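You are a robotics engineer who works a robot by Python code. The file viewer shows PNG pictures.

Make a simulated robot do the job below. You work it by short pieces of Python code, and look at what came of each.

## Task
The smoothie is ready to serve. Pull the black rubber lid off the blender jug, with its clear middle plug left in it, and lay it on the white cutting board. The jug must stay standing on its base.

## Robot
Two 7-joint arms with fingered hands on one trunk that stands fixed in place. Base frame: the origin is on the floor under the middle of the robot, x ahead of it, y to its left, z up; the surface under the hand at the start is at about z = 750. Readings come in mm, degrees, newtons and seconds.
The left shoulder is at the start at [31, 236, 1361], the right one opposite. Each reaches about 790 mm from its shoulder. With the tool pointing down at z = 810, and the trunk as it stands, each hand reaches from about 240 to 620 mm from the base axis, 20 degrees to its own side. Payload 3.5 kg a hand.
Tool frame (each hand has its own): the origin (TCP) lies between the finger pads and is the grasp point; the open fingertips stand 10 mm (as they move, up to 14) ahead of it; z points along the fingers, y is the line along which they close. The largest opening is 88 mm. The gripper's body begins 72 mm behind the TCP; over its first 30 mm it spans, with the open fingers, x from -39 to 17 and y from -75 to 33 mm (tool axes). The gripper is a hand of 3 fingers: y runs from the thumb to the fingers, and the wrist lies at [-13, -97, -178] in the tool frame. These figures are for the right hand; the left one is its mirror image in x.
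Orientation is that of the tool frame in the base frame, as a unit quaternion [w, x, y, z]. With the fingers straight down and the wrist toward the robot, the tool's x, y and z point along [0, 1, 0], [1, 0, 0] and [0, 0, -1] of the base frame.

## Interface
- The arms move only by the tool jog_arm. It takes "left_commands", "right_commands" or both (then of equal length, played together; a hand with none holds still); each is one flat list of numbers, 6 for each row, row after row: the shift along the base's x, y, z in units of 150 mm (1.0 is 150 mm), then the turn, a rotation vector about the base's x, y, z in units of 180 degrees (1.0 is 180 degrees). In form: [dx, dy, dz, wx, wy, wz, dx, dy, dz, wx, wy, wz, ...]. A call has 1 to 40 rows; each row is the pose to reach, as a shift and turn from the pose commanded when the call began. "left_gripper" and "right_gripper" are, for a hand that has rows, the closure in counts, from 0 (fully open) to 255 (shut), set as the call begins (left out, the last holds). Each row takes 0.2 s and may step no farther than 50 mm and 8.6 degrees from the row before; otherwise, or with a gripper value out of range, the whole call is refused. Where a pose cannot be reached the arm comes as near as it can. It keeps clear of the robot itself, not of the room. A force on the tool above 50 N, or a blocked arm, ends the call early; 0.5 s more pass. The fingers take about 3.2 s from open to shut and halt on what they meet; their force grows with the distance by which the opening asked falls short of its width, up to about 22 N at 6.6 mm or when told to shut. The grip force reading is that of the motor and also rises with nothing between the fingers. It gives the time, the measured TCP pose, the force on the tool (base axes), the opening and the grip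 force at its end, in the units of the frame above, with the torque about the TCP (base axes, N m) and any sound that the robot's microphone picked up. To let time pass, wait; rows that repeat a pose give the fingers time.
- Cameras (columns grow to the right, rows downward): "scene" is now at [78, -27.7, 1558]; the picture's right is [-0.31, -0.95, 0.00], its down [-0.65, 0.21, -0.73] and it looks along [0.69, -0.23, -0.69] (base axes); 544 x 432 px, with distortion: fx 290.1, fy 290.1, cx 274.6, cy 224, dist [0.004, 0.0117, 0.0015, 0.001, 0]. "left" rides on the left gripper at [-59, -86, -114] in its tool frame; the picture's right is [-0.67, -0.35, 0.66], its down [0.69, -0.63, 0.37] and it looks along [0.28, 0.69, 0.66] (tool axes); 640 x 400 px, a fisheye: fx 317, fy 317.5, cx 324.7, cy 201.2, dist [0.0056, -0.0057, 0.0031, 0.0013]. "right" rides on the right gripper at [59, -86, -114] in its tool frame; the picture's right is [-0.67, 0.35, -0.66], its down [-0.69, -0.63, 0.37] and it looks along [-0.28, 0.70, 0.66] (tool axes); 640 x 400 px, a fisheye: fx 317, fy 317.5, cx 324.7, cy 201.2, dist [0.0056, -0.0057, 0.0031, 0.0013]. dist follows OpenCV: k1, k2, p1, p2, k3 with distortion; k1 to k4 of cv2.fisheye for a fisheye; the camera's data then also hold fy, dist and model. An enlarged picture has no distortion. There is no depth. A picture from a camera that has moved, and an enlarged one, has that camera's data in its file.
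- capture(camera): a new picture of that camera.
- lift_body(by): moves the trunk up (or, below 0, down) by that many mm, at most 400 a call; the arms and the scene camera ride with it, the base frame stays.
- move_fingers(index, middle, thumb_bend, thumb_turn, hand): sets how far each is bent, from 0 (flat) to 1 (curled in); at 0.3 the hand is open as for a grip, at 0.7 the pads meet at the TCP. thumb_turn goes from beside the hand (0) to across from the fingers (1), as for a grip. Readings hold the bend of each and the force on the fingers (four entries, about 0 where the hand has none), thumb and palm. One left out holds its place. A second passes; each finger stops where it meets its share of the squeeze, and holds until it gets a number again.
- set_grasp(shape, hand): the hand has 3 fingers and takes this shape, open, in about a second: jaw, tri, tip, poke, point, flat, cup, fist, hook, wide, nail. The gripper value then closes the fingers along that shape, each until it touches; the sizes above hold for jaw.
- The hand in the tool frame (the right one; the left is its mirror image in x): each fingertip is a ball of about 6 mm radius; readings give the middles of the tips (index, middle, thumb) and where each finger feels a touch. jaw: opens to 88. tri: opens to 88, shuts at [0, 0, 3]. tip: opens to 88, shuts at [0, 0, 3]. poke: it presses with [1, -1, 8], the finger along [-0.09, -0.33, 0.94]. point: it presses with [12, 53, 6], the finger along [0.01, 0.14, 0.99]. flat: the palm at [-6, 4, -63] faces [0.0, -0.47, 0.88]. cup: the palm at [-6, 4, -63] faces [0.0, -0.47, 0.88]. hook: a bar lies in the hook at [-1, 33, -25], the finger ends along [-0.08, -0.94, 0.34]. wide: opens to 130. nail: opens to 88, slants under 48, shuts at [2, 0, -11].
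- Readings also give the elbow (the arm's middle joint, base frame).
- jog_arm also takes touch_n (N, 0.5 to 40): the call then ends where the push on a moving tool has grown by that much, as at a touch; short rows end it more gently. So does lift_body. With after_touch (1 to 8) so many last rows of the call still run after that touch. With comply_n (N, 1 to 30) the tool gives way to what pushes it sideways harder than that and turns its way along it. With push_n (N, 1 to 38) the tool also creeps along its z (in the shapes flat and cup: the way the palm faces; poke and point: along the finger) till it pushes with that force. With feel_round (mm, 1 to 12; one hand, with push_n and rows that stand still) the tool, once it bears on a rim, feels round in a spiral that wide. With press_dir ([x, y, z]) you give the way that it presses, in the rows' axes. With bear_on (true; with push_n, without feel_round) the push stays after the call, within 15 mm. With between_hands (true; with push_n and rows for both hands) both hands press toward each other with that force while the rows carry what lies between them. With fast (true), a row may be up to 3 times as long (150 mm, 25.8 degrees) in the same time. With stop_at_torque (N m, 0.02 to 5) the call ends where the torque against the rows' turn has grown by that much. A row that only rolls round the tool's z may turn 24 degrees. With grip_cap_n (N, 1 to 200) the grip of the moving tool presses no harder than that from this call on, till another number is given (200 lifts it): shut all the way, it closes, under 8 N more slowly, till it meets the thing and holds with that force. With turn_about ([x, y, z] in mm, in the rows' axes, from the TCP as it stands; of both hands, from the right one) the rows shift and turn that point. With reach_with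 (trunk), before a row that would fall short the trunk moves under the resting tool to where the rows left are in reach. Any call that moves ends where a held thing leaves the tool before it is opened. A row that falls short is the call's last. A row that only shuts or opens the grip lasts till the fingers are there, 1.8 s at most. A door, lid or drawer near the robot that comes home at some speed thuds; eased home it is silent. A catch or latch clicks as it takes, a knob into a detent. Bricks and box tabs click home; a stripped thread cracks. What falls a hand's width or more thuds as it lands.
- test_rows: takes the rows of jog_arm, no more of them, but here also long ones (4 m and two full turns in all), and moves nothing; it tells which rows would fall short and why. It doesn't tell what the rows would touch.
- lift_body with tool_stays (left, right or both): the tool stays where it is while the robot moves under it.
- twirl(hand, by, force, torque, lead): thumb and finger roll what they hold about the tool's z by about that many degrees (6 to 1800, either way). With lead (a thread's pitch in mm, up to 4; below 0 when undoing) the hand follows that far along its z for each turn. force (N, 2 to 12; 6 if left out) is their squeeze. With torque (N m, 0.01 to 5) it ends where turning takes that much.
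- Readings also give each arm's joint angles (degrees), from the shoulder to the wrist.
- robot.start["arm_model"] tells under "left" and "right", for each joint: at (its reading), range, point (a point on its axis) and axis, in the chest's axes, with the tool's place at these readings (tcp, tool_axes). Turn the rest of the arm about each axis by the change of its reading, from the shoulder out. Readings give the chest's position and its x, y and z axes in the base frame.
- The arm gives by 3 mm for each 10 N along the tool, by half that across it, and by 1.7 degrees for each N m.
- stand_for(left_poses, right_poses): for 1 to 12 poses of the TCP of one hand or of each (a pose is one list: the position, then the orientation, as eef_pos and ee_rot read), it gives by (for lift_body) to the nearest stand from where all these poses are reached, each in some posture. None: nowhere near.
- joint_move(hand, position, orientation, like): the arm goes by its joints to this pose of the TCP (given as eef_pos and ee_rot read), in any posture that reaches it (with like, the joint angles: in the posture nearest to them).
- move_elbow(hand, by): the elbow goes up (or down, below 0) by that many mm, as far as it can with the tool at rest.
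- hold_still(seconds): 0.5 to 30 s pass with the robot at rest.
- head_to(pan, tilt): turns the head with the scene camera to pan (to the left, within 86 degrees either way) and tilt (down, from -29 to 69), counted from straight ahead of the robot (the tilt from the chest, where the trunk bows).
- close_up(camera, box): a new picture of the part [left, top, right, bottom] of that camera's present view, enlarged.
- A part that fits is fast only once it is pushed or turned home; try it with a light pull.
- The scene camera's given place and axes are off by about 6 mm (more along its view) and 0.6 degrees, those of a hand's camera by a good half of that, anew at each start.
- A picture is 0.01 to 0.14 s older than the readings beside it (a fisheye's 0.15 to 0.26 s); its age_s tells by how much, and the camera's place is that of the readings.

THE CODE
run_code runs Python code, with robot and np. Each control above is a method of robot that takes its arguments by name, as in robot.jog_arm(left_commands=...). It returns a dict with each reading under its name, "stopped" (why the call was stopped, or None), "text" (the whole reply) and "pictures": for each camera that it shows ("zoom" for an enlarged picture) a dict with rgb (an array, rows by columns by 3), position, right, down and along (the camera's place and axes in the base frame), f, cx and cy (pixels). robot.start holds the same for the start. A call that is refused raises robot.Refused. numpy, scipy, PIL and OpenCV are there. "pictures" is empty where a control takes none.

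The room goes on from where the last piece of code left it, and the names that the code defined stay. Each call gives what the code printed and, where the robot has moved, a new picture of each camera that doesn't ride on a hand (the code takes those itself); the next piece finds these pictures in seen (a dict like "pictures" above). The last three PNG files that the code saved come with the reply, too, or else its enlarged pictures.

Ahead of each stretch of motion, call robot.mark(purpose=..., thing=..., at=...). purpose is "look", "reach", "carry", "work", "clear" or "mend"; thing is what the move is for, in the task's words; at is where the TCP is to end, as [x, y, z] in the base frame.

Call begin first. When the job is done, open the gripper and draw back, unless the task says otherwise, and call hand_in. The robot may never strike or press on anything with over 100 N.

Request:
begin()

```text
The code runs in /workdir/runs/start0.
time: 0.0
left_eef_pos: [492.7, 195.9, 1295.5]
left_ee_rot: [-0.001, 0.707, 0.707, -0.001]
left_wrist_force: [-0.2, -0.3, 0.8]
left_ft_torque: [0.0, 0.0, -0.02]
left_width: 87.7
left_grip_force: 0.1
left_shape: jaw
left_bend: [0.3, 0.3, 0.3, 0.97]
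left_finger forces: [0.0, 0.0, 0.0, 0.0, 0.0, 0.0]
left_fingertips: [[-4.9, 49.2, 2.4], [8.7, 49.5, 3.0], [-0.5, -50.3, 0.1]]
left_joint angles: [74.9, 63.3, -46.9, 110.8, 102.0, -109.8, 94.8]
left_elbow: [252.1, 439.3, 1381.4]
right_eef_pos: [412.1, -228.9, 1291.4]
right_ee_rot: [-0.001, 0.707, 0.707, -0.001]
right_wrist_force: [0.3, -0.1, -0.2]
right_ft_torque: [0.01, 0.01, 0.0]
right_width: 87.3
right_grip_force: 0.1
right_shape: jaw
right_bend: [0.3, 0.3, 0.3, 0.97]
right_finger forces: [0.1, 0.0, 0.0, 0.0, 0.0, 0.0]
right_fingertips: [[4.7, 48.6, 2.0], [-8.9, 49.8, 3.2], [-0.1, -50.2, 0.9]]
right_joint angles: [71.0, 79.4, -44.3, 129.2, -138.8, 105.2, -147.2]
right_elbow: [191.0, -491.5, 1403.1]
trunk travel left (down, up): [-419.0, 35.0]
chest position: [-25.2, -1.4, 1346.4]
chest axes: [[1.0, 0.0004, -0.0062], [-0.0004, 1.0, 0.0002], [0.0062, -0.0002, 1.0]]
head pan, tilt: [-18.3, 43.1]
at 0 s; pictures: scene
```

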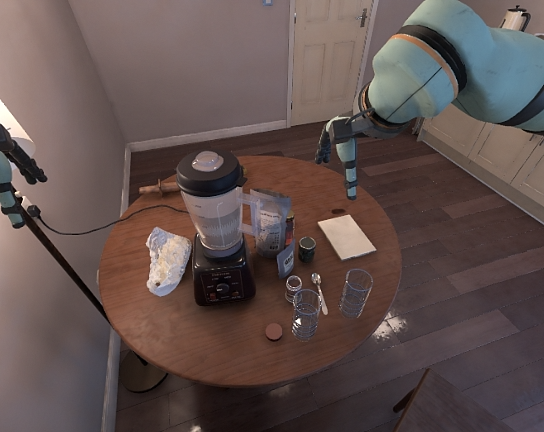

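```python
from PIL import Image
import json
print(robot.start.keys())
print(robot.start['arm_model'])
sc=robot.capture(camera='scene')['pictures']['scene']
print({k:v for k,v in sc.items() if k!='rgb'})
z=robot.close_up(camera='scene',box=[150,130,300,320])
print({k:v for k,v in z['pictures']['zoom'].items() if k!='rgb'}, z['pictures']['zoom']['rgb'].shape)
Image.fromarray(z['pictures']['zoom']['rgb']).save('z1.png')
L=robot.capture(camera='left')['pictures']['left']
R=robot.capture(camera='right')['pictures']['right']
Image.fromarray(L['rgb']).save('L.png');Image.fromarray(R['rgb']).save('R.png')
print({k:v for k,v in L.items() if k!='rgb'});print({k:v for k,v in R.items() if k!='rgb'})
```

```text
dict_keys(['stopped', 'text', 'time', 'left_eef_pos', 'left_ee_rot', 'left_wrist_force', 'left_ft_torque', 'left_width', 'left_grip_force', 'left_shape', 'left_bend', 'left_finger forces', 'left_fingertips', 'left_joint angles', 'left_elbow', 'right_eef_pos', 'right_ee_rot', 'right_wrist_force', 'right_ft_torque', 'right_width', 'right_grip_force', 'right_shape', 'right_bend', 'right_finger forces', 'right_fingertips', 'right_joint angles', 'right_elbow', 'trunk travel left (down, up)', 'chest position', 'chest axes', 'head pan, tilt', 'pictures', 'arm_model'])
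{'left': {'at': [74.87, 63.3, -46.91, 110.82, 101.97, -109.8, 94.83], 'range': [[-66.0, 170.0], [-23.0, 147.0], [-147.0, 147.0], [2.0, 144.0], [-164.0, 164.0], [-164.0, 164.0], [-172.0, 172.0]], 'point': [[37.2, 173.3, 1.2], [56.4, 236.3, 15.2], [116.9, 303.4, 19.0], [277.7, 441.4, 37.8], [339.7, 376.2, 71.2], [418.0, 209.0, 132.1], [451.5, 209.0, 88.4]], 'axis': [[0.0006, -0.9554, -0.2953], [0.2591, -0.2851, 0.9228], [-0.6691, -0.742, -0.0414], [0.2867, -0.2063, -0.9356], [-0.4032, 0.8599, -0.3132], [-0.9893, 0.0716, -0.127], [-0.6075, 0.0, 0.7943]], 'slides': [False, False, False, False, False, False, False], 'tcp': [516.2, 196.3, -45.1], 'tool_axes': [[-0.0012, 1.0, -0.0009], [1.0, 0.0012, 0.0072], [0.0072, -0.0009, -1.0]]}, 'right': {'at': [70.96, 79.38, -44.32, 129.19, -138.81, 105.21, -147.19], 'range': [[-66.0, 170.0], [-23.0, 147.0], [-147.0, 147.0], [2.0, 144.0], [-164.0, 164.0], [-164.0, 164.0], [-172.0, 172.0]], 'point': [[37.2, -172.7, 1.2], [56.0, -236.1, 14.1], [95.8, -316.5, 24.7], [212.3, -491.1, 59.7], [269.5, -419.3, 87.6], [338.5, -241.9, 127.2], [371.9, -241.9, 83.5]], 'axis': [[-0.0006, -0.9553, 0.2957], [-0.3244, -0.2795, -0.9037], [0.4407, -0.89, 0.1171], [-0.3722, -0.0625, 0.926], [0.3546, 0.9125, 0.2041], [-0.0693, 0.7277, -0.6824], [0.6074, 0.0002, -0.7944]], 'slides': [False, False, False, False, False, False, False], 'tcp': [436.6, -229.2, -49.9], 'tool_axes': [[-0.0004, 1.0, 0.0], [1.0, 0.0004, 0.007], [0.007, 0.0, -1.0]]}}
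{'position': array([  78. ,  -27.7, 1558. ]), 'right': array([-0.3135, -0.9496,  0.0017]), 'down': array([-0.6535,  0.2145, -0.7259]), 'along': array([ 0.6889, -0.2287, -0.6878]), 'f': 290.1, 'cx': 274.6, 'cy': 224.0, 'fy': 290.1, 'dist': array([0.004 , 0.0117, 0.0015, 0.001 , 0.    ]), 'model': 'radial', 'age_s': 0.044}
{'position': array([  78. ,  -27.7, 1558. ]), 'right': array([-0.3135, -0.9496,  0.0017]), 'down': array([-0.6535,  0.2145, -0.7259]), 'along': array([ 0.6889, -0.2287, -0.6878]), 'f': 665.0, 'cx': 385.6, 'cy': 215.6, 'age_s': 0.044} (435, 544, 3)
{'position': array([ 407.4,  136.3, 1407.7]), 'right': array([-0.3471, -0.6704, -0.6557]), 'down': array([-0.631 ,  0.6842, -0.3656]), 'along': array([ 0.6938,  0.2868, -0.6606]), 'f': 317.0, 'cx': 324.7, 'cy': 201.2, 'fy': 317.5, 'dist': array([ 0.0056, -0.0057,  0.0031,  0.0013]), 'model': 'fisheye', 'age_s': 0.218}
{'position': array([ 327.3, -171. , 1405.2]), 'right': array([ 0.35  , -0.6692,  0.6555]), 'down': array([-0.6296, -0.6862, -0.3644]), 'along': array([ 0.6937, -0.2851, -0.6615]), 'f': 317.0, 'cx': 324.7, 'cy': 201.2, 'fy': 317.5, 'dist': array([ 0.0056, -0.0057,  0.0031,  0.0013]), 'model': 'fisheye', 'age_s': 0.176}
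at 0 s; pictures: z1.png, L.png, R.png
```

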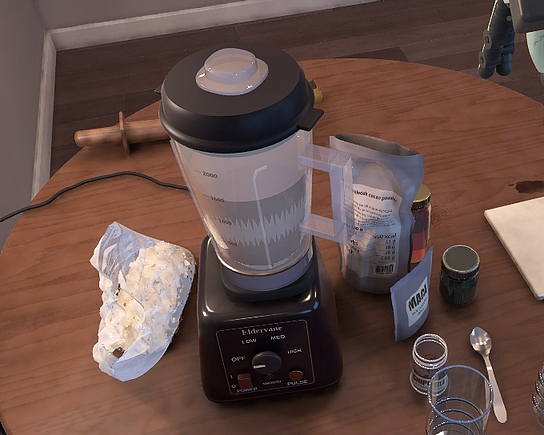

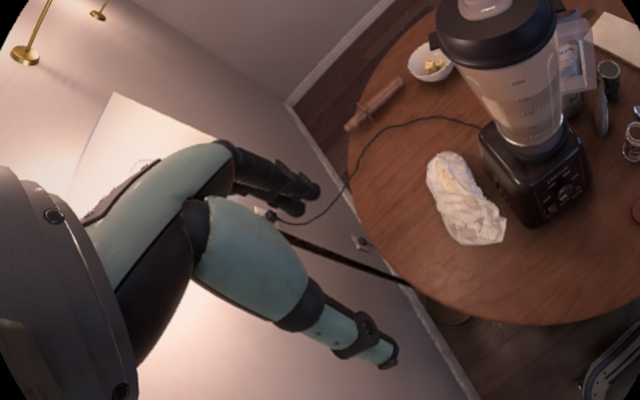

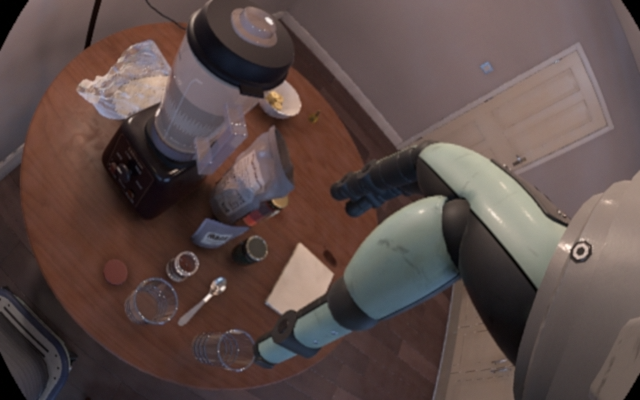

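```python
def cu(cam,box,name):
    z=robot.close_up(camera=cam,box=box)['pictures']['zoom']
    Image.fromarray(z['rgb']).save(name)
    print(name,z['rgb'].shape,{k:v for k,v in z.items() if k!='rgb'})
    return z
zs=cu('scene',[165,138,270,222],'zs.png')
zl=cu('left',[410,0,620,130],'zl.png')
zr=cu('right',[150,0,330,140],'zr.png')
```

```text
zs.png (435, 544, 3) {'position': array([  78. ,  -27.7, 1558. ]), 'right': array([-0.3135, -0.9496,  0.0017]), 'down': array([-0.6535,  0.2145, -0.7259]), 'along': array([ 0.6889, -0.2287, -0.6878]), 'f': 1500.9, 'cx': 567.7, 'cy': 445.3, 'age_s': 0.044}
zl.png (640, 640, 3) {'position': array([ 407.4,  136.3, 1407.7]), 'right': array([-0.3471, -0.6704, -0.6557]), 'down': array([-0.631 ,  0.6842, -0.3656]), 'along': array([ 0.6938,  0.2868, -0.6606]), 'f': 450.5, 'cx': -126.6, 'cy': 633.1, 'age_s': 0.218}
zr.png (640, 640, 3) {'position': array([ 327.3, -171. , 1405.2]), 'right': array([ 0.35  , -0.6692,  0.6555]), 'down': array([-0.6296, -0.6862, -0.3644]), 'along': array([ 0.6937, -0.2851, -0.6615]), 'f': 855.7, 'cx': 623.4, 'cy': 761.8, 'age_s': 0.176}
at 0 s; pictures: zs.png, zl.png, zr.png
```

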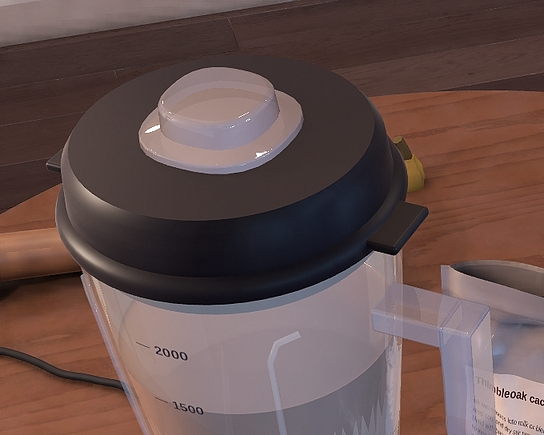

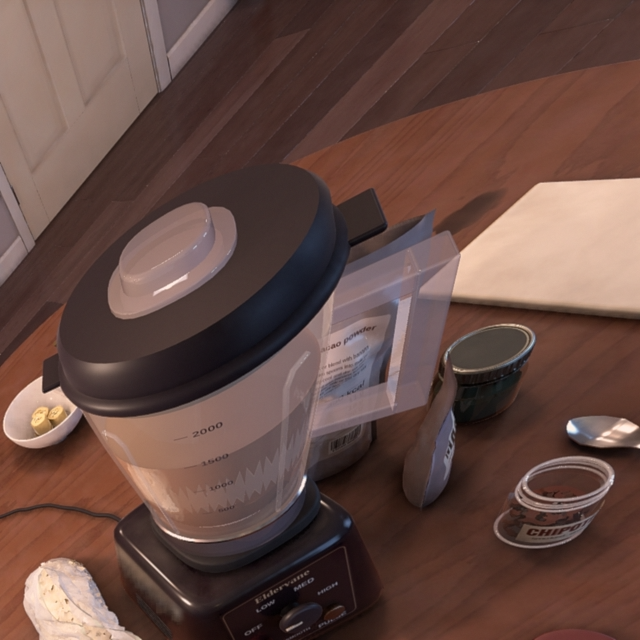

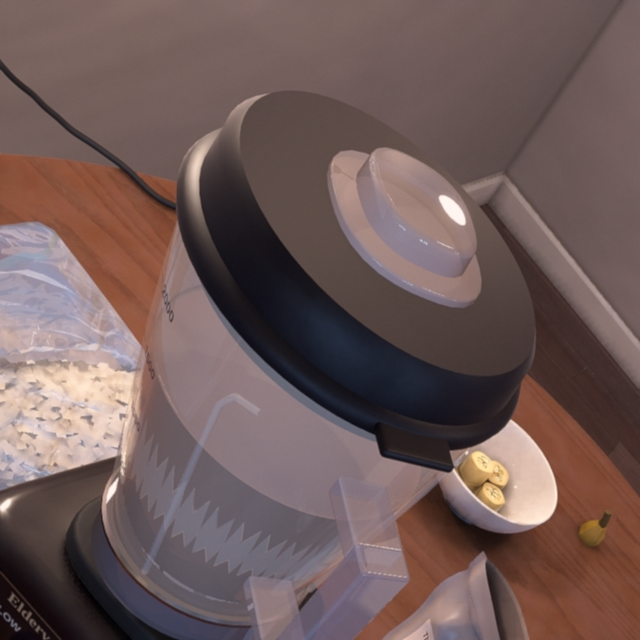

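```python
import cv2
np.set_printoptions(precision=1,suppress=True)
def ray(p,u,v):
    if 'dist' in p and p.get('model')=='fisheye':
        K=np.array([[p['f'],0,p['cx']],[0,p['fy'],p['cy']],[0,0,1]])
        x,y=cv2.fisheye.undistortPoints(np.array([[[u,v]]],float),K,np.array(p['dist']))[0,0]
    elif 'dist' in p:
        K=np.array([[p['f'],0,p['cx']],[0,p['fy'],p['cy']],[0,0,1]])
        x,y=cv2.undistortPoints(np.array([[[u,v]]],float),K,np.array(p['dist']))[0,0]
    else:
        x,y=(u-p['cx'])/p['f'],(v-p['cy'])/p['f']
    d=x*p['right']+y*p['down']+p['along']
    return np.array(p['position'],float),d/np.linalg.norm(d)
def proj(p,P):
    P=np.atleast_2d(P)-p['position']
    c=np.stack([P@p['right'],P@p['down'],P@p['along']],1)
    if 'dist' in p:
        K=np.array([[p['f'],0,p['cx']],[0,p['fy'],p['cy']],[0,0,1]])
        if p['model']=='fisheye':
            return cv2.fisheye.projectPoints(c[None],np.zeros(3),np.zeros(3),K,np.array(p['dist']))[0][0]
        return cv2.projectPoints(c,np.zeros(3),np.zeros(3),K,np.array(p['dist']))[0][:,0]
    return np.stack([c[:,0]/c[:,2]*p['f']+p['cx'],c[:,1]/c[:,2]*p['f']+p['cy']],1)
def tri(obs):
    A=np.zeros((3,3));b=np.zeros(3);rs=[ray(*o) for o in obs]
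    for o,d in rs:
        M=np.eye(3)-np.outer(d,d);A+=M;b+=M@o
    X=np.linalg.solve(A,b)
    return X,np.array([np.linalg.norm(np.cross(X-o,d)) for o,d in rs])
def onz(p,u,v,z):
    o,d=ray(p,u,v);return o+d*(z-o[2])/d[2]
print('tab outer far',tri([(zs,428,208),(zl,373,188),(zr,453,466)]))
print('tab outer near',tri([(zs,397,247),(zl,386,222),(zr,383,451)]))
print('tab inner near',tri([(zs,368,239),(zr,380,424)]))
print('plug top',tri([(zs,217,93),(zl,165,240),(zr,423,200)]))
print('handle outer top far',tri([(zs,491,307),(zl,449,231),(zr,409,578)]))
a=cu('scene',[225,165,275,215],'a.png')
b=cu('right',[190,80,280,180],'b.png')
c=cu('left',[530,0,620,100],'c.png')
```

```text
tab outer far (array([ 636.1, -141.9, 1162. ]), array([7.1, 5.2, 2.4]))
tab outer near (array([ 611. , -121.3, 1162.3]), array([7.2, 4.3, 3.1]))
tab inner near (array([ 603.1, -113. , 1178.2]), array([2.7, 2.7]))
plug top (array([ 678.7,  -62.2, 1210.1]), array([7.8, 5.5, 2.4]))
handle outer top far (array([ 612.8, -162.3, 1118.1]), array([7.4, 5.2, 2.9]))
a.png (435, 544, 3) {'position': array([  78. ,  -27.7, 1558. ]), 'right': array([-0.3, -0.9,  0. ]), 'down': array([-0.7,  0.2, -0.7]), 'along': array([ 0.7, -0.2, -0.7]), 'f': 2523.8, 'cx': 485.9, 'cy': 513.3, 'age_s': 0.044}
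b.png (640, 640, 3) {'position': array([ 327.3, -171. , 1405.2]), 'right': array([ 0.3, -0.7,  0.7]), 'down': array([-0.6, -0.7, -0.4]), 'along': array([ 0.7, -0.3, -0.7]), 'f': 1770.7, 'cx': 868.0, 'cy': 759.3, 'age_s': 0.176}
c.png (640, 640, 3) {'position': array([ 407.4,  136.3, 1407.7]), 'right': array([-0.3, -0.7, -0.7]), 'down': array([-0.6,  0.7, -0.4]), 'along': array([ 0.7,  0.3, -0.7]), 'f': 700.5, 'cx': -551.9, 'cy': 861.0, 'age_s': 0.218}
at 0 s; pictures: a.png, b.png, c.png
```

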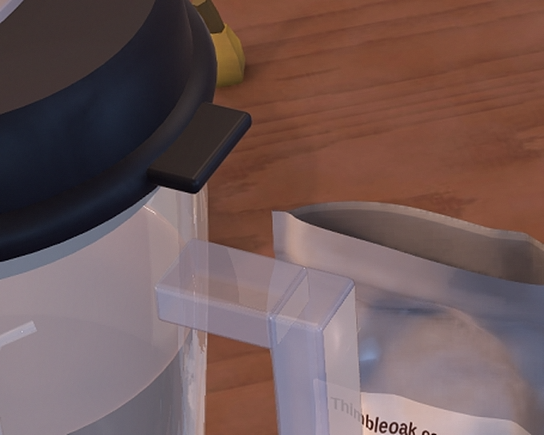

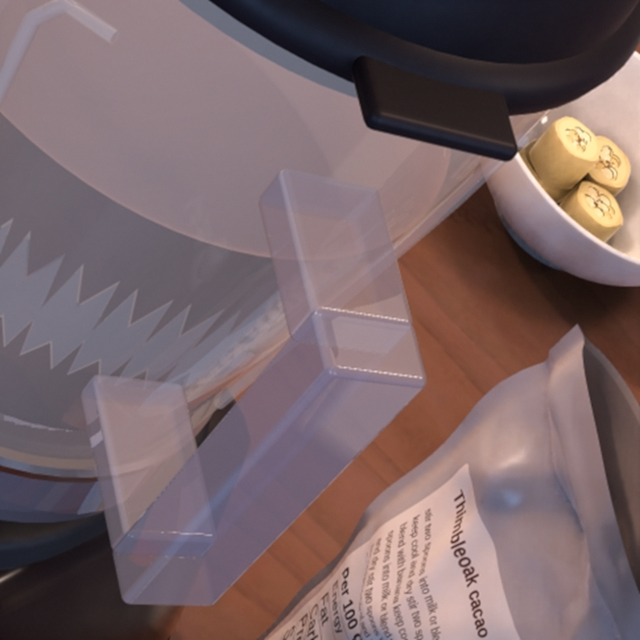

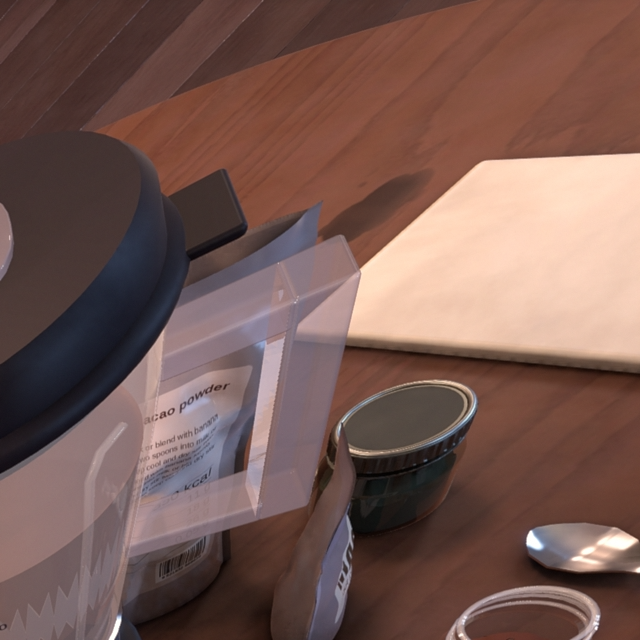

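```python
np.set_printoptions(precision=3,suppress=True)
from scipy.spatial.transform import Rotation as Rot
def q2R(q): return Rot.from_quat([q[1],q[2],q[3],q[0]]).as_matrix()
def R2q(R):
    q=Rot.from_matrix(R).as_quat(); return [float(q[3]),float(q[0]),float(q[1]),float(q[2])]
S=robot.start
def tips(st,h): return np.array(st[h+'_eef_pos'])+np.array(st[h+'_fingertips'])@q2R(st[h+'_ee_rot']).T
def cuq(cam,box): return robot.close_up(camera=cam,box=box)['pictures']['zoom']
def show(p,name,pts=None,scale=2,grid=False,lines=None):
    im=cv2.resize(np.ascontiguousarray(p['rgb']),None,fx=scale,fy=scale,interpolation=cv2.INTER_CUBIC)
    if pts is not None:
        for u,v in proj(p,pts):
            cv2.circle(im,(int(round((u+.5)*scale-.5)),int(round((v+.5)*scale-.5))),2,(0,255,0),-1)
    if lines is not None:
        for l in lines:
            uv=(proj(p,l)+.5)*scale-.5
            cv2.polylines(im,[np.round(uv).astype(np.int32)],False,(255,255,0),1)
    Image.fromarray(im).save(name)
f1=cuq('scene',[295,125,395,205]); show(f1,'f1.png',tips(S,'right'))
f2=cuq('scene',[0,150,100,230]); show(f2,'f2.png',tips(S,'left'))
f3=cuq('scene',[255,205,405,345]); show(f3,'f3.png')
```

```text
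at 0 s; pictures: f1.png, f2.png, f3.png
```

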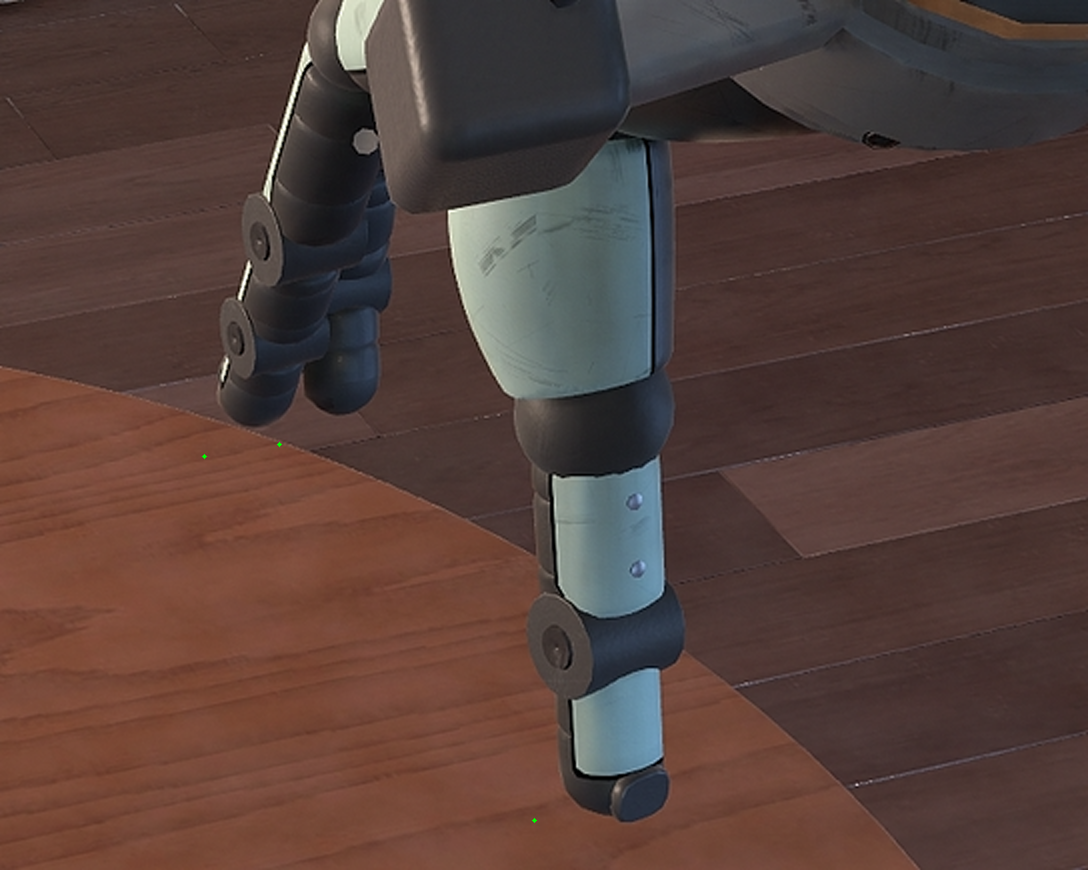

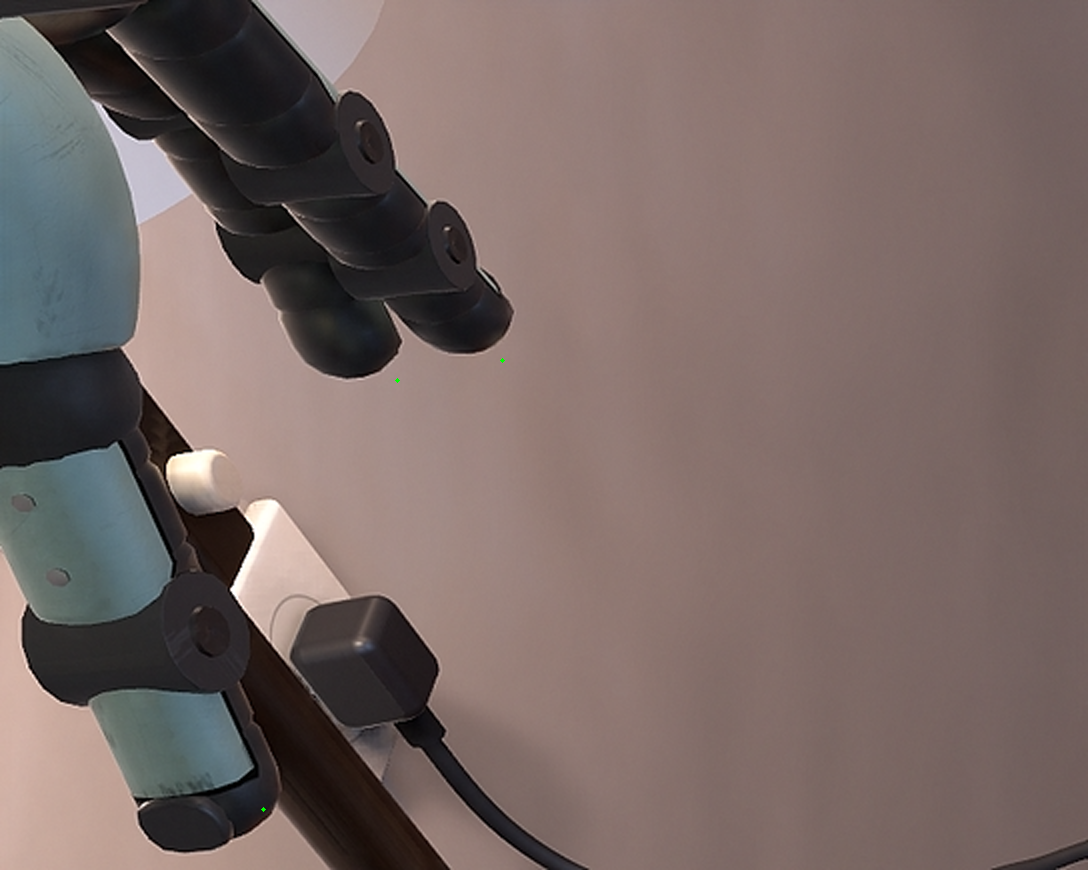

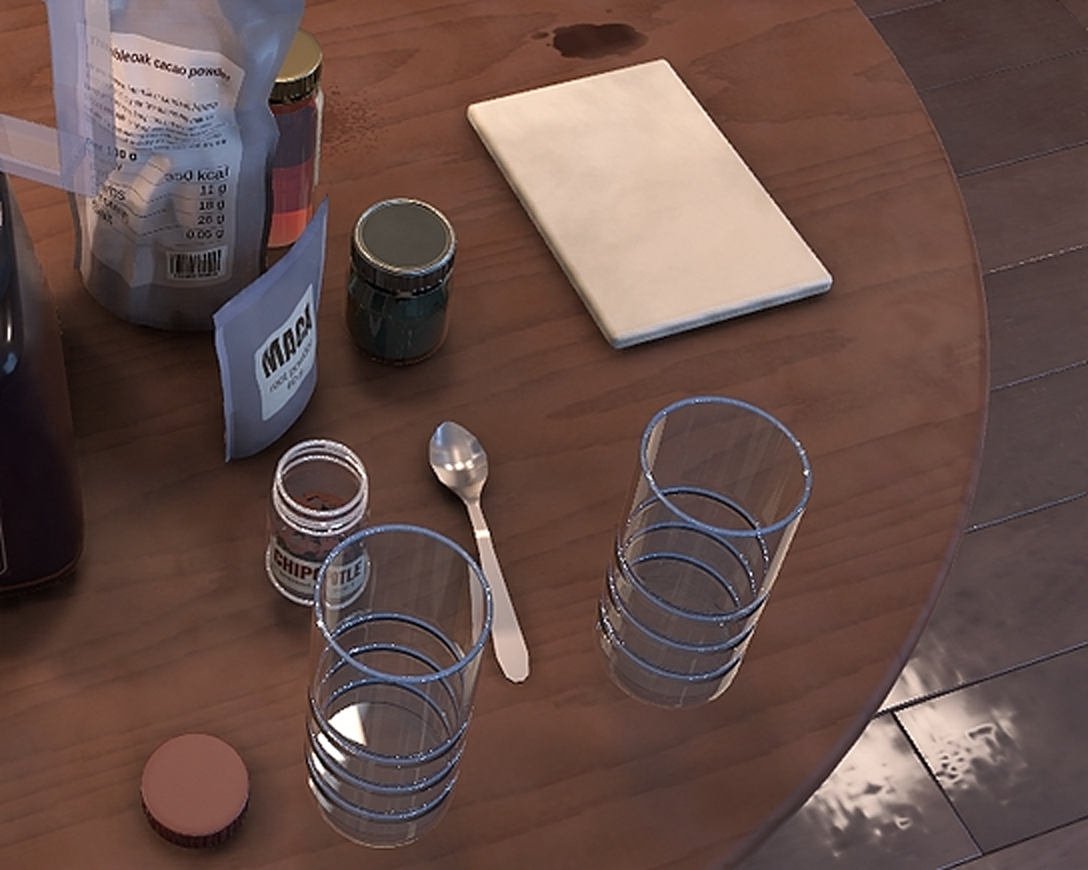

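```python
g1=cuq('right',[90,220,350,380]); show(g1,'g1.png',tips(S,'right'),scale=1.5)
g2=cuq('right',[300,150,400,250]); show(g2,'g2.png',tips(S,'right'),scale=1)
g3=cuq('left',[240,150,440,390]); show(g3,'g3.png',tips(S,'left'),scale=1.5)
```

```text
at 0 s; pictures: g1.png, g2.png, g3.png
```

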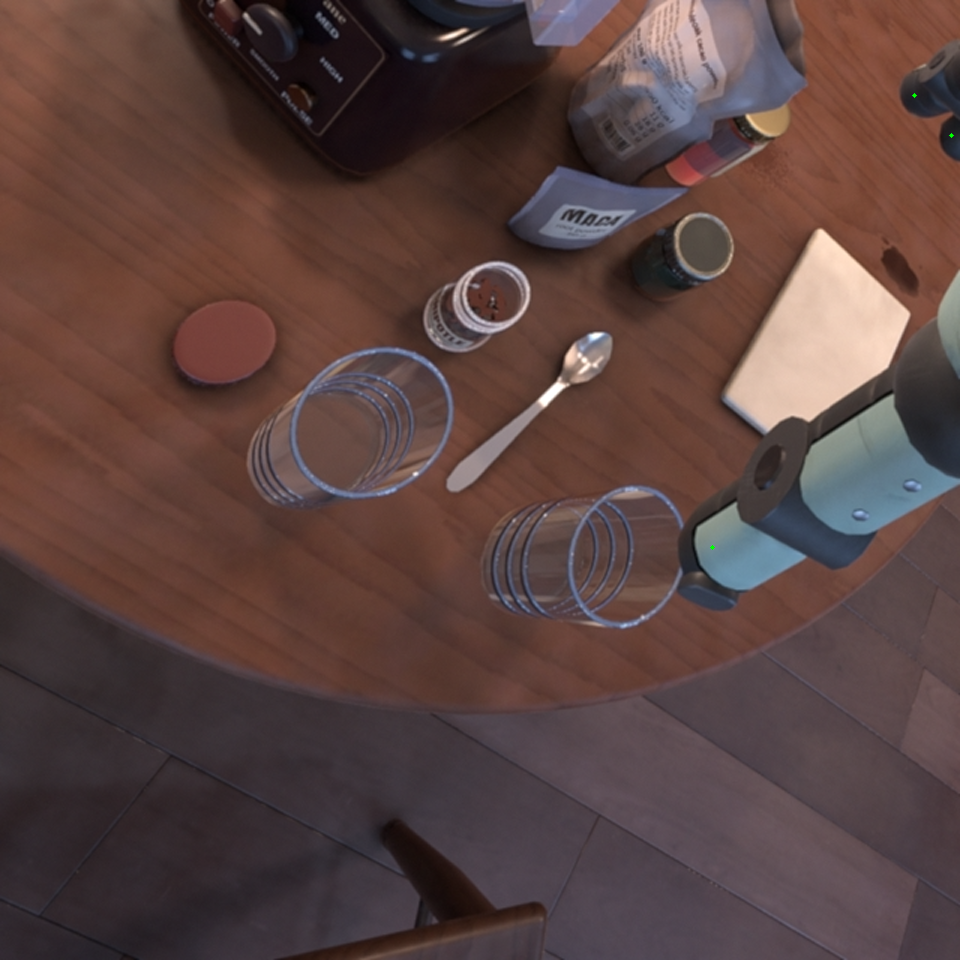

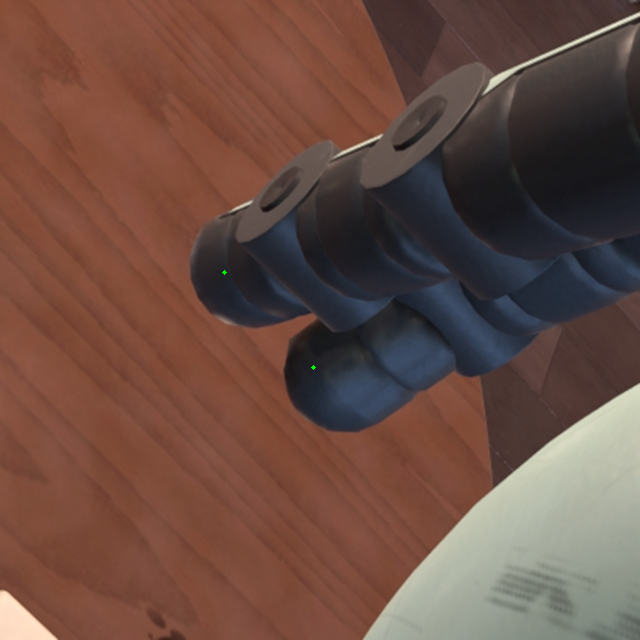

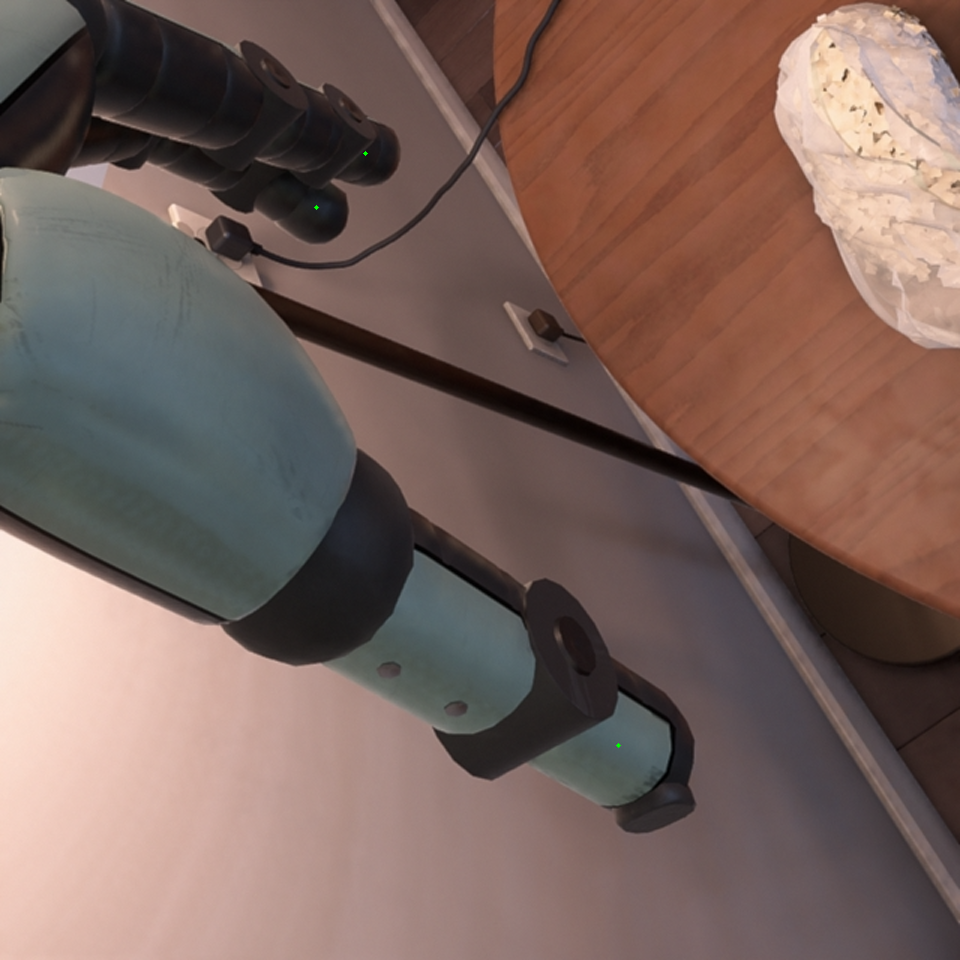

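```python
h1=cuq('scene',[180,245,270,315]); show(h1,'h1.png',scale=2)
h2=cuq('right',[90,110,200,220]); show(h2,'h2.png',scale=1.5)
h3=cuq('left',[500,130,610,240]); show(h3,'h3.png',scale=1.5)
```

```text
at 0 s; pictures: h1.png, h2.png, h3.png
```

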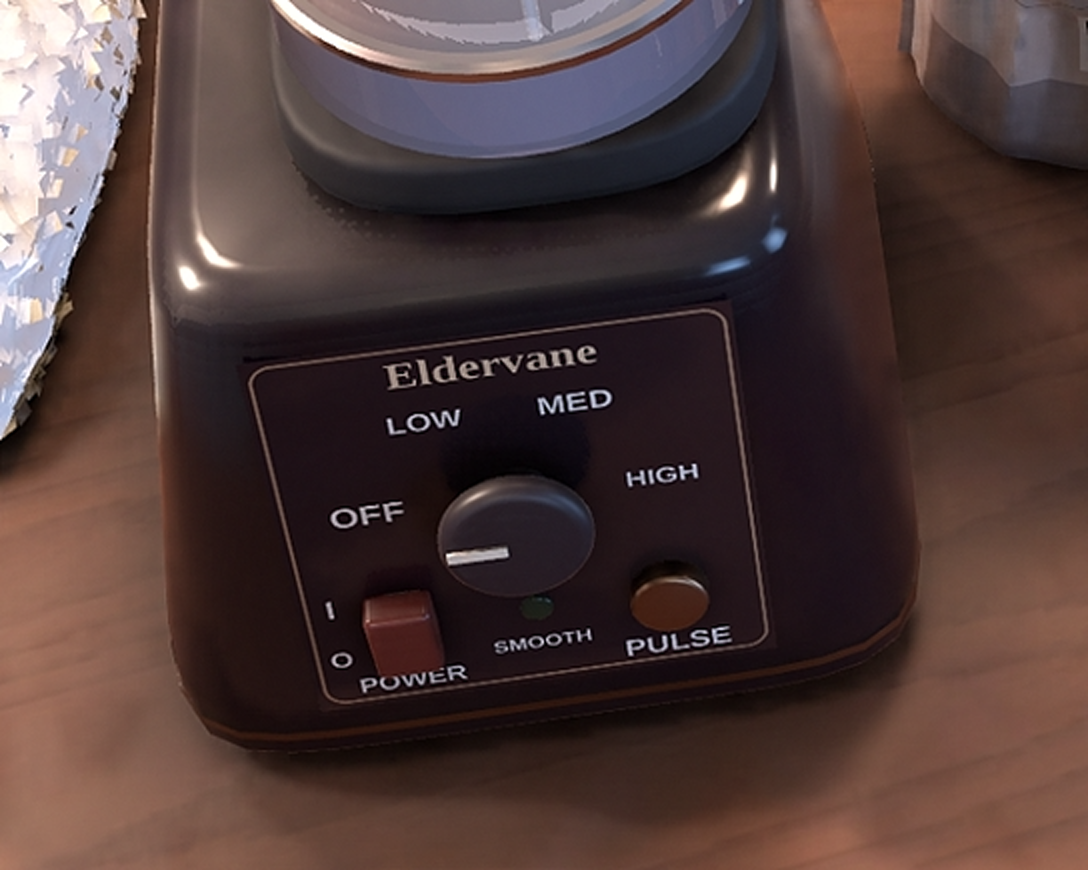

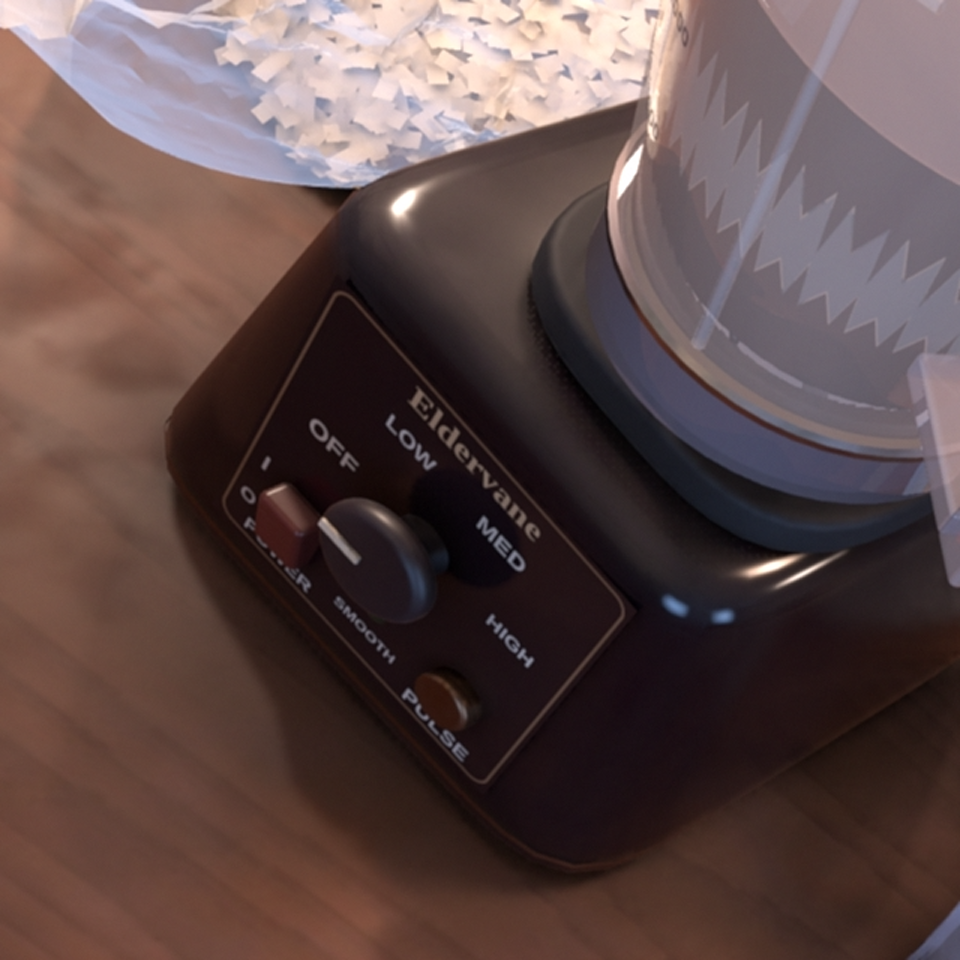

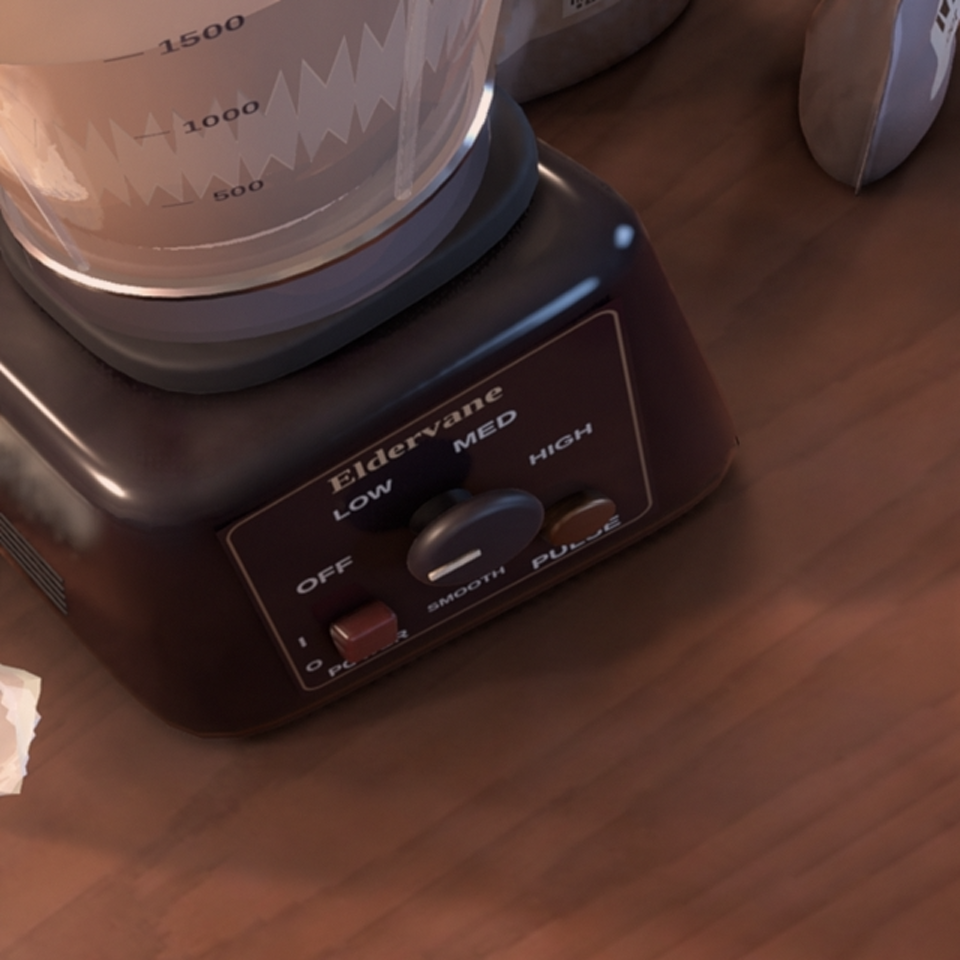

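```python
from scipy.optimize import least_squares
def U(p,cam,u,v,s=1): return (p,cam,(u+.5)/s-.5,(v+.5)/s-.5)
feats={
'tabOF':[U(a,0,250,115),U(b,2,516,152),U(c,1,224,169)],
'tabON':[U(a,0,196,183),U(b,2,372,118),U(c,1,245,221)],
'hOF':[U(a,0,354,281),U(b,2,424,381),U(c,1,343,235)],
'hON':[U(a,0,320,329),U(b,2,333,371),U(c,1,360,271)],
'o':[U(h1,0,342,660,2),U(h2,2,248,494,1.5),U(h3,1,314,665,1.5)],
'i':[U(h1,0,330,610,2),U(h2,2,266,463,1.5),U(h3,1,302,641,1.5)],
'high':[U(h1,0,662,475,2),U(h2,2,510,641,1.5),U(h3,1,561,444,1.5)],
'med':[U(h1,0,575,402,2),U(h2,2,501,544,1.5),U(h3,1,485,431,1.5)],
'ptl':[U(h1,0,252,373,2),U(h2,2,340,292,1.5),U(h3,1,229,533,1.5)],
'ptr':[U(h1,0,721,312,2),U(h2,2,626,609,1.5),U(h3,1,613,312,1.5)],
'bFL':[U(f3,0,468,105,2),U(g1,2,820,229,1.5),U(c,1,481,160)],
'bNL':[U(f3,0,617,339,2),U(g1,2,724,395,1.5)],
'bFR':[U(f3,0,665,60,2),U(g1,2,910,314,1.5)],
'jar':[U(f3,0,404,237,2),U(g1,2,703,246,1.5),U(c,1,406,417)],
'cap':[U(f3,0,195,780,2),U(g1,2,225,342,1.5)],
'spoonend':[U(f3,0,518,682,2),U(g1,2,451,489,1.5)],
'chip':[U(f3,0,321,477,2),U(g1,2,496,293,1.5),U(zl,1,568,479)],
'gl1':[U(f3,0,404,603,2),U(g1,2,372,423,1.5)],
'gl2':[U(f3,0,726,466,2),U(g1,2,628,557,1.5)],
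'bagtip':[U(b,2,578,325),U(c,1,322,201)],
}
tr=tips(S,'right');tl=tips(S,'left')
known=[(U(f1,0,257,389,2),tr[0]),(U(f1,0,342,378,2),tr[1]),(U(f1,0,610,768,2),tr[2]),
(U(f2,0,457,303,2),tl[0]),(U(f2,0,342,326,2),tl[1]),(U(f2,0,212,783,2),tl[2]),
(U(g2,2,248,268),tr[0]),(U(g2,2,343,374),tr[1]),
(U(g3,1,367,153,1.5),tl[0]),(U(g3,1,317,212,1.5),tl[1])]
def corr(p,e):
    # e: translation in camera axes (mm), rotation in camera axes (rad)
    M=np.stack([p['right'],p['down'],p['along']],1)
    u_,_,vt=np.linalg.svd(M);M=u_@vt
    M2=M@Rot.from_rotvec(e[3:]).as_matrix()
    q=dict(p);q['position']=p['position']+M@e[:3];q['right'],q['down'],q['along']=M2.T
    return q
names=list(feats)
X0=np.array([tri([(o[0],o[2],o[3]) for o in feats[n]])[0] for n in names])
def angres(o,E,X):
    p=corr(o[0],E[o[1]]);oo,d=ray(p,o[2],o[3]);w=X-oo
    return np.cross(d,w/np.linalg.norm(w)),np.linalg.norm(w)
def res(x):
    E=x[:18].reshape(3,6);X=x[18:].reshape(-1,3);r=[]
    for n,P in zip(names,X):
        for o in feats[n]: r+=list(angres(o,E,P)[0]/0.0008)
    for o,P in known:
        e,d=angres(o,E,P); r+=list(e*d/1.2)
    r+=list(E[0,:3]/[4,4,7])+list(E[0,3:]/np.radians(.45))
    for k in (1,2): r+=list(E[k,:3]/[2,2,3.5])+list(E[k,3:]/np.radians(.25))
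    r.append((X[names.index('spoonend'),2]-754)/4)
    return np.array(r)
sol=least_squares(res,np.r_[np.zeros(18),X0.ravel()],x_scale=np.r_[np.tile([1,1,1,.002,.002,.002],3),np.ones(X0.size)],loss='soft_l1')
E=sol.x[:18].reshape(3,6);XF=dict(zip(names,sol.x[18:].reshape(-1,3)))
print(sol.cost);print(E[:,:3],np.degrees(E[:,3:]))
for n in names: print(n,XF[n].round(1),[round(float(np.linalg.norm(angres(o,E,XF[n])[0])*angres(o,E,XF[n])[1]),1) for o in feats[n]])
print([round(float(np.linalg.norm(angres(o,E,P)[0])*angres(o,E,P)[1]),1) for o,P in known])
print('bNR',onz(corr(f3,E[0]),831/2,279/2,XF['bNL'][2]))
```

```text
170.08492919121497
[[-3.545  1.837 16.202]
 [-0.239 -0.343 -0.322]
 [-2.099  0.322  0.562]] [[-0.496 -0.341  0.128]
 [ 0.107  0.196  0.098]
 [ 0.117 -0.112 -0.231]]
tabOF [ 631.5 -138.4 1160.7] [0.3, 0.1, 0.2]
tabON [ 606.7 -117.7 1161.3] [0.2, 0.9, 0.8]
hOF [ 607.9 -157.8 1118.3] [0.3, 0.2, 0.3]
hON [ 591.7 -144.3 1118.2] [0.3, 0.1, 0.3]
o [589.5  17.1 797.7] [0.3, 0.1, 0.0]
i [592.5  16.5 814.9] [0.2, 0.1, 0.1]
high [584.3 -66.  844.4] [0.0, 0.0, 0.0]
med [591.3 -49.4 871.8] [0.2, 0.1, 0.0]
ptl [605.5  19.1 893.6] [0.3, 0.2, 0.0]
ptr [589.2 -85.7 893.1] [0.4, 0.4, 0.7]
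bFL [ 705.2 -378.1  909.9] [18.2, 0.4, 25.6]
bNL [ 618.4 -437.   769. ] [1.2, 0.5]
bFR [ 809.7 -571.3  773.4] [0.0, 0.0]
jar [ 675.8 -331.7  827.9] [0.7, 0.6, 0.2]
cap [ 448.7 -139.8  771.4] [0.3, 0.2]
spoonend [ 456.5 -304.8  751.6] [0.5, 0.3]
chip [ 545.9 -233.6  828.6] [0.8, 0.1, 0.4]
gl1 [ 429.1 -221.1  908.6] [0.2, 0.1]
gl2 [ 446.7 -375.7  909. ] [0.0, 0.0]
bagtip [ 625.7 -171.5 1118. ] [21.2, 0.7]
[0.7, 0.7, 0.3, 1.1, 1.4, 1.4, 0.5, 0.6, 1.0, 0.7]
bNR [ 618.774 -573.471  769.016]
at 0 s; pictures: none, as the robot has not moved
```

```python
feats['bFL']=feats['bFL'][:2];feats['bFR'].append(U(c,1,481,160));del feats['bagtip']
names=list(feats)
X0=np.array([tri([(o[0],o[2],o[3]) for o in feats[n]])[0] for n in names])
sol=least_squares(res,np.r_[np.zeros(18),X0.ravel()],x_scale=np.r_[np.tile([1,1,1,.002,.002,.002],3),np.ones(X0.size)],loss='soft_l1')
E=sol.x[:18].reshape(3,6);XF=dict(zip(names,sol.x[18:].reshape(-1,3)))
print(sol.cost);print(E[:,:3],np.degrees(E[:,3:]))
for n in names: print(n,XF[n].round(1),[round(float(np.linalg.norm(angres(o,E,XF[n])[0])*angres(o,E,XF[n])[1]),1) for o in feats[n]])
print([round(float(np.linalg.norm(angres(o,E,P)[0])*angres(o,E,P)[1]),1) for o,P in known])
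print('bNR',onz(corr(f3,E[0]),831/2,279/2,XF['bNL'][2]))
ZS,ZL,ZR=corr(zs,E[0]),corr(zl,E[1]),corr(zr,E[2])
show(ZS,'zs.png',scale=2);show(ZR,'zr.png',scale=1.5)
zl2=corr(cuq('left',[425,0,565,80]),E[1]);show(zl2,'zl.png',scale=1.5)
```

```text
19.242280457709093
[[-4.11   0.967 16.166]
 [-0.111 -0.009 -0.603]
 [-2.168  0.512  0.023]] [[-0.592 -0.291  0.156]
 [ 0.121  0.173  0.107]
 [ 0.127 -0.092 -0.257]]
tabOF [ 631.1 -138.4 1160.7] [0.2, 0.2, 0.3]
tabON [ 606.4 -117.6 1161.3] [0.2, 0.8, 0.8]
hOF [ 607.6 -157.8 1118.3] [0.3, 0.4, 0.3]
hON [ 591.4 -144.2 1118.2] [0.4, 0.1, 0.2]
o [589.5  17.2 797. ] [0.3, 0.2, 0.0]
i [592.4  16.6 814.3] [0.2, 0.1, 0.2]
high [584.2 -66.  843.9] [0.1, 0.0, 0.0]
med [591.2 -49.4 871.3] [0.3, 0.1, 0.0]
ptl [605.4  19.2 893.2] [0.2, 0.2, 0.1]
ptr [589.1 -85.7 892.6] [0.3, 0.5, 0.7]
bFL [ 813.3 -437.9  768.7] [0.6, 0.3]
bNL [ 620.7 -439.5  763.9] [1.2, 0.5]
bFR [ 823.7 -582.9  756.2] [0.2, 0.5, 0.5]
jar [ 676.  -332.2  826.9] [0.4, 0.3, 0.2]
cap [ 448.7 -139.9  769.8] [0.4, 0.2]
spoonend [ 456.6 -305.4  749.7] [0.7, 0.3]
chip [ 545.9 -233.9  827.7] [0.6, 0.2, 0.4]
gl1 [ 429.  -221.4  907.7] [0.0, 0.0]
gl2 [ 446.8 -376.6  907.3] [0.2, 0.1]
[0.8, 0.7, 0.4, 1.3, 1.4, 1.0, 0.4, 0.8, 0.9, 0.8]
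bNR [ 620.906 -576.759  763.852]
at 0 s; pictures: zs.png, zr.png, zl.png
```

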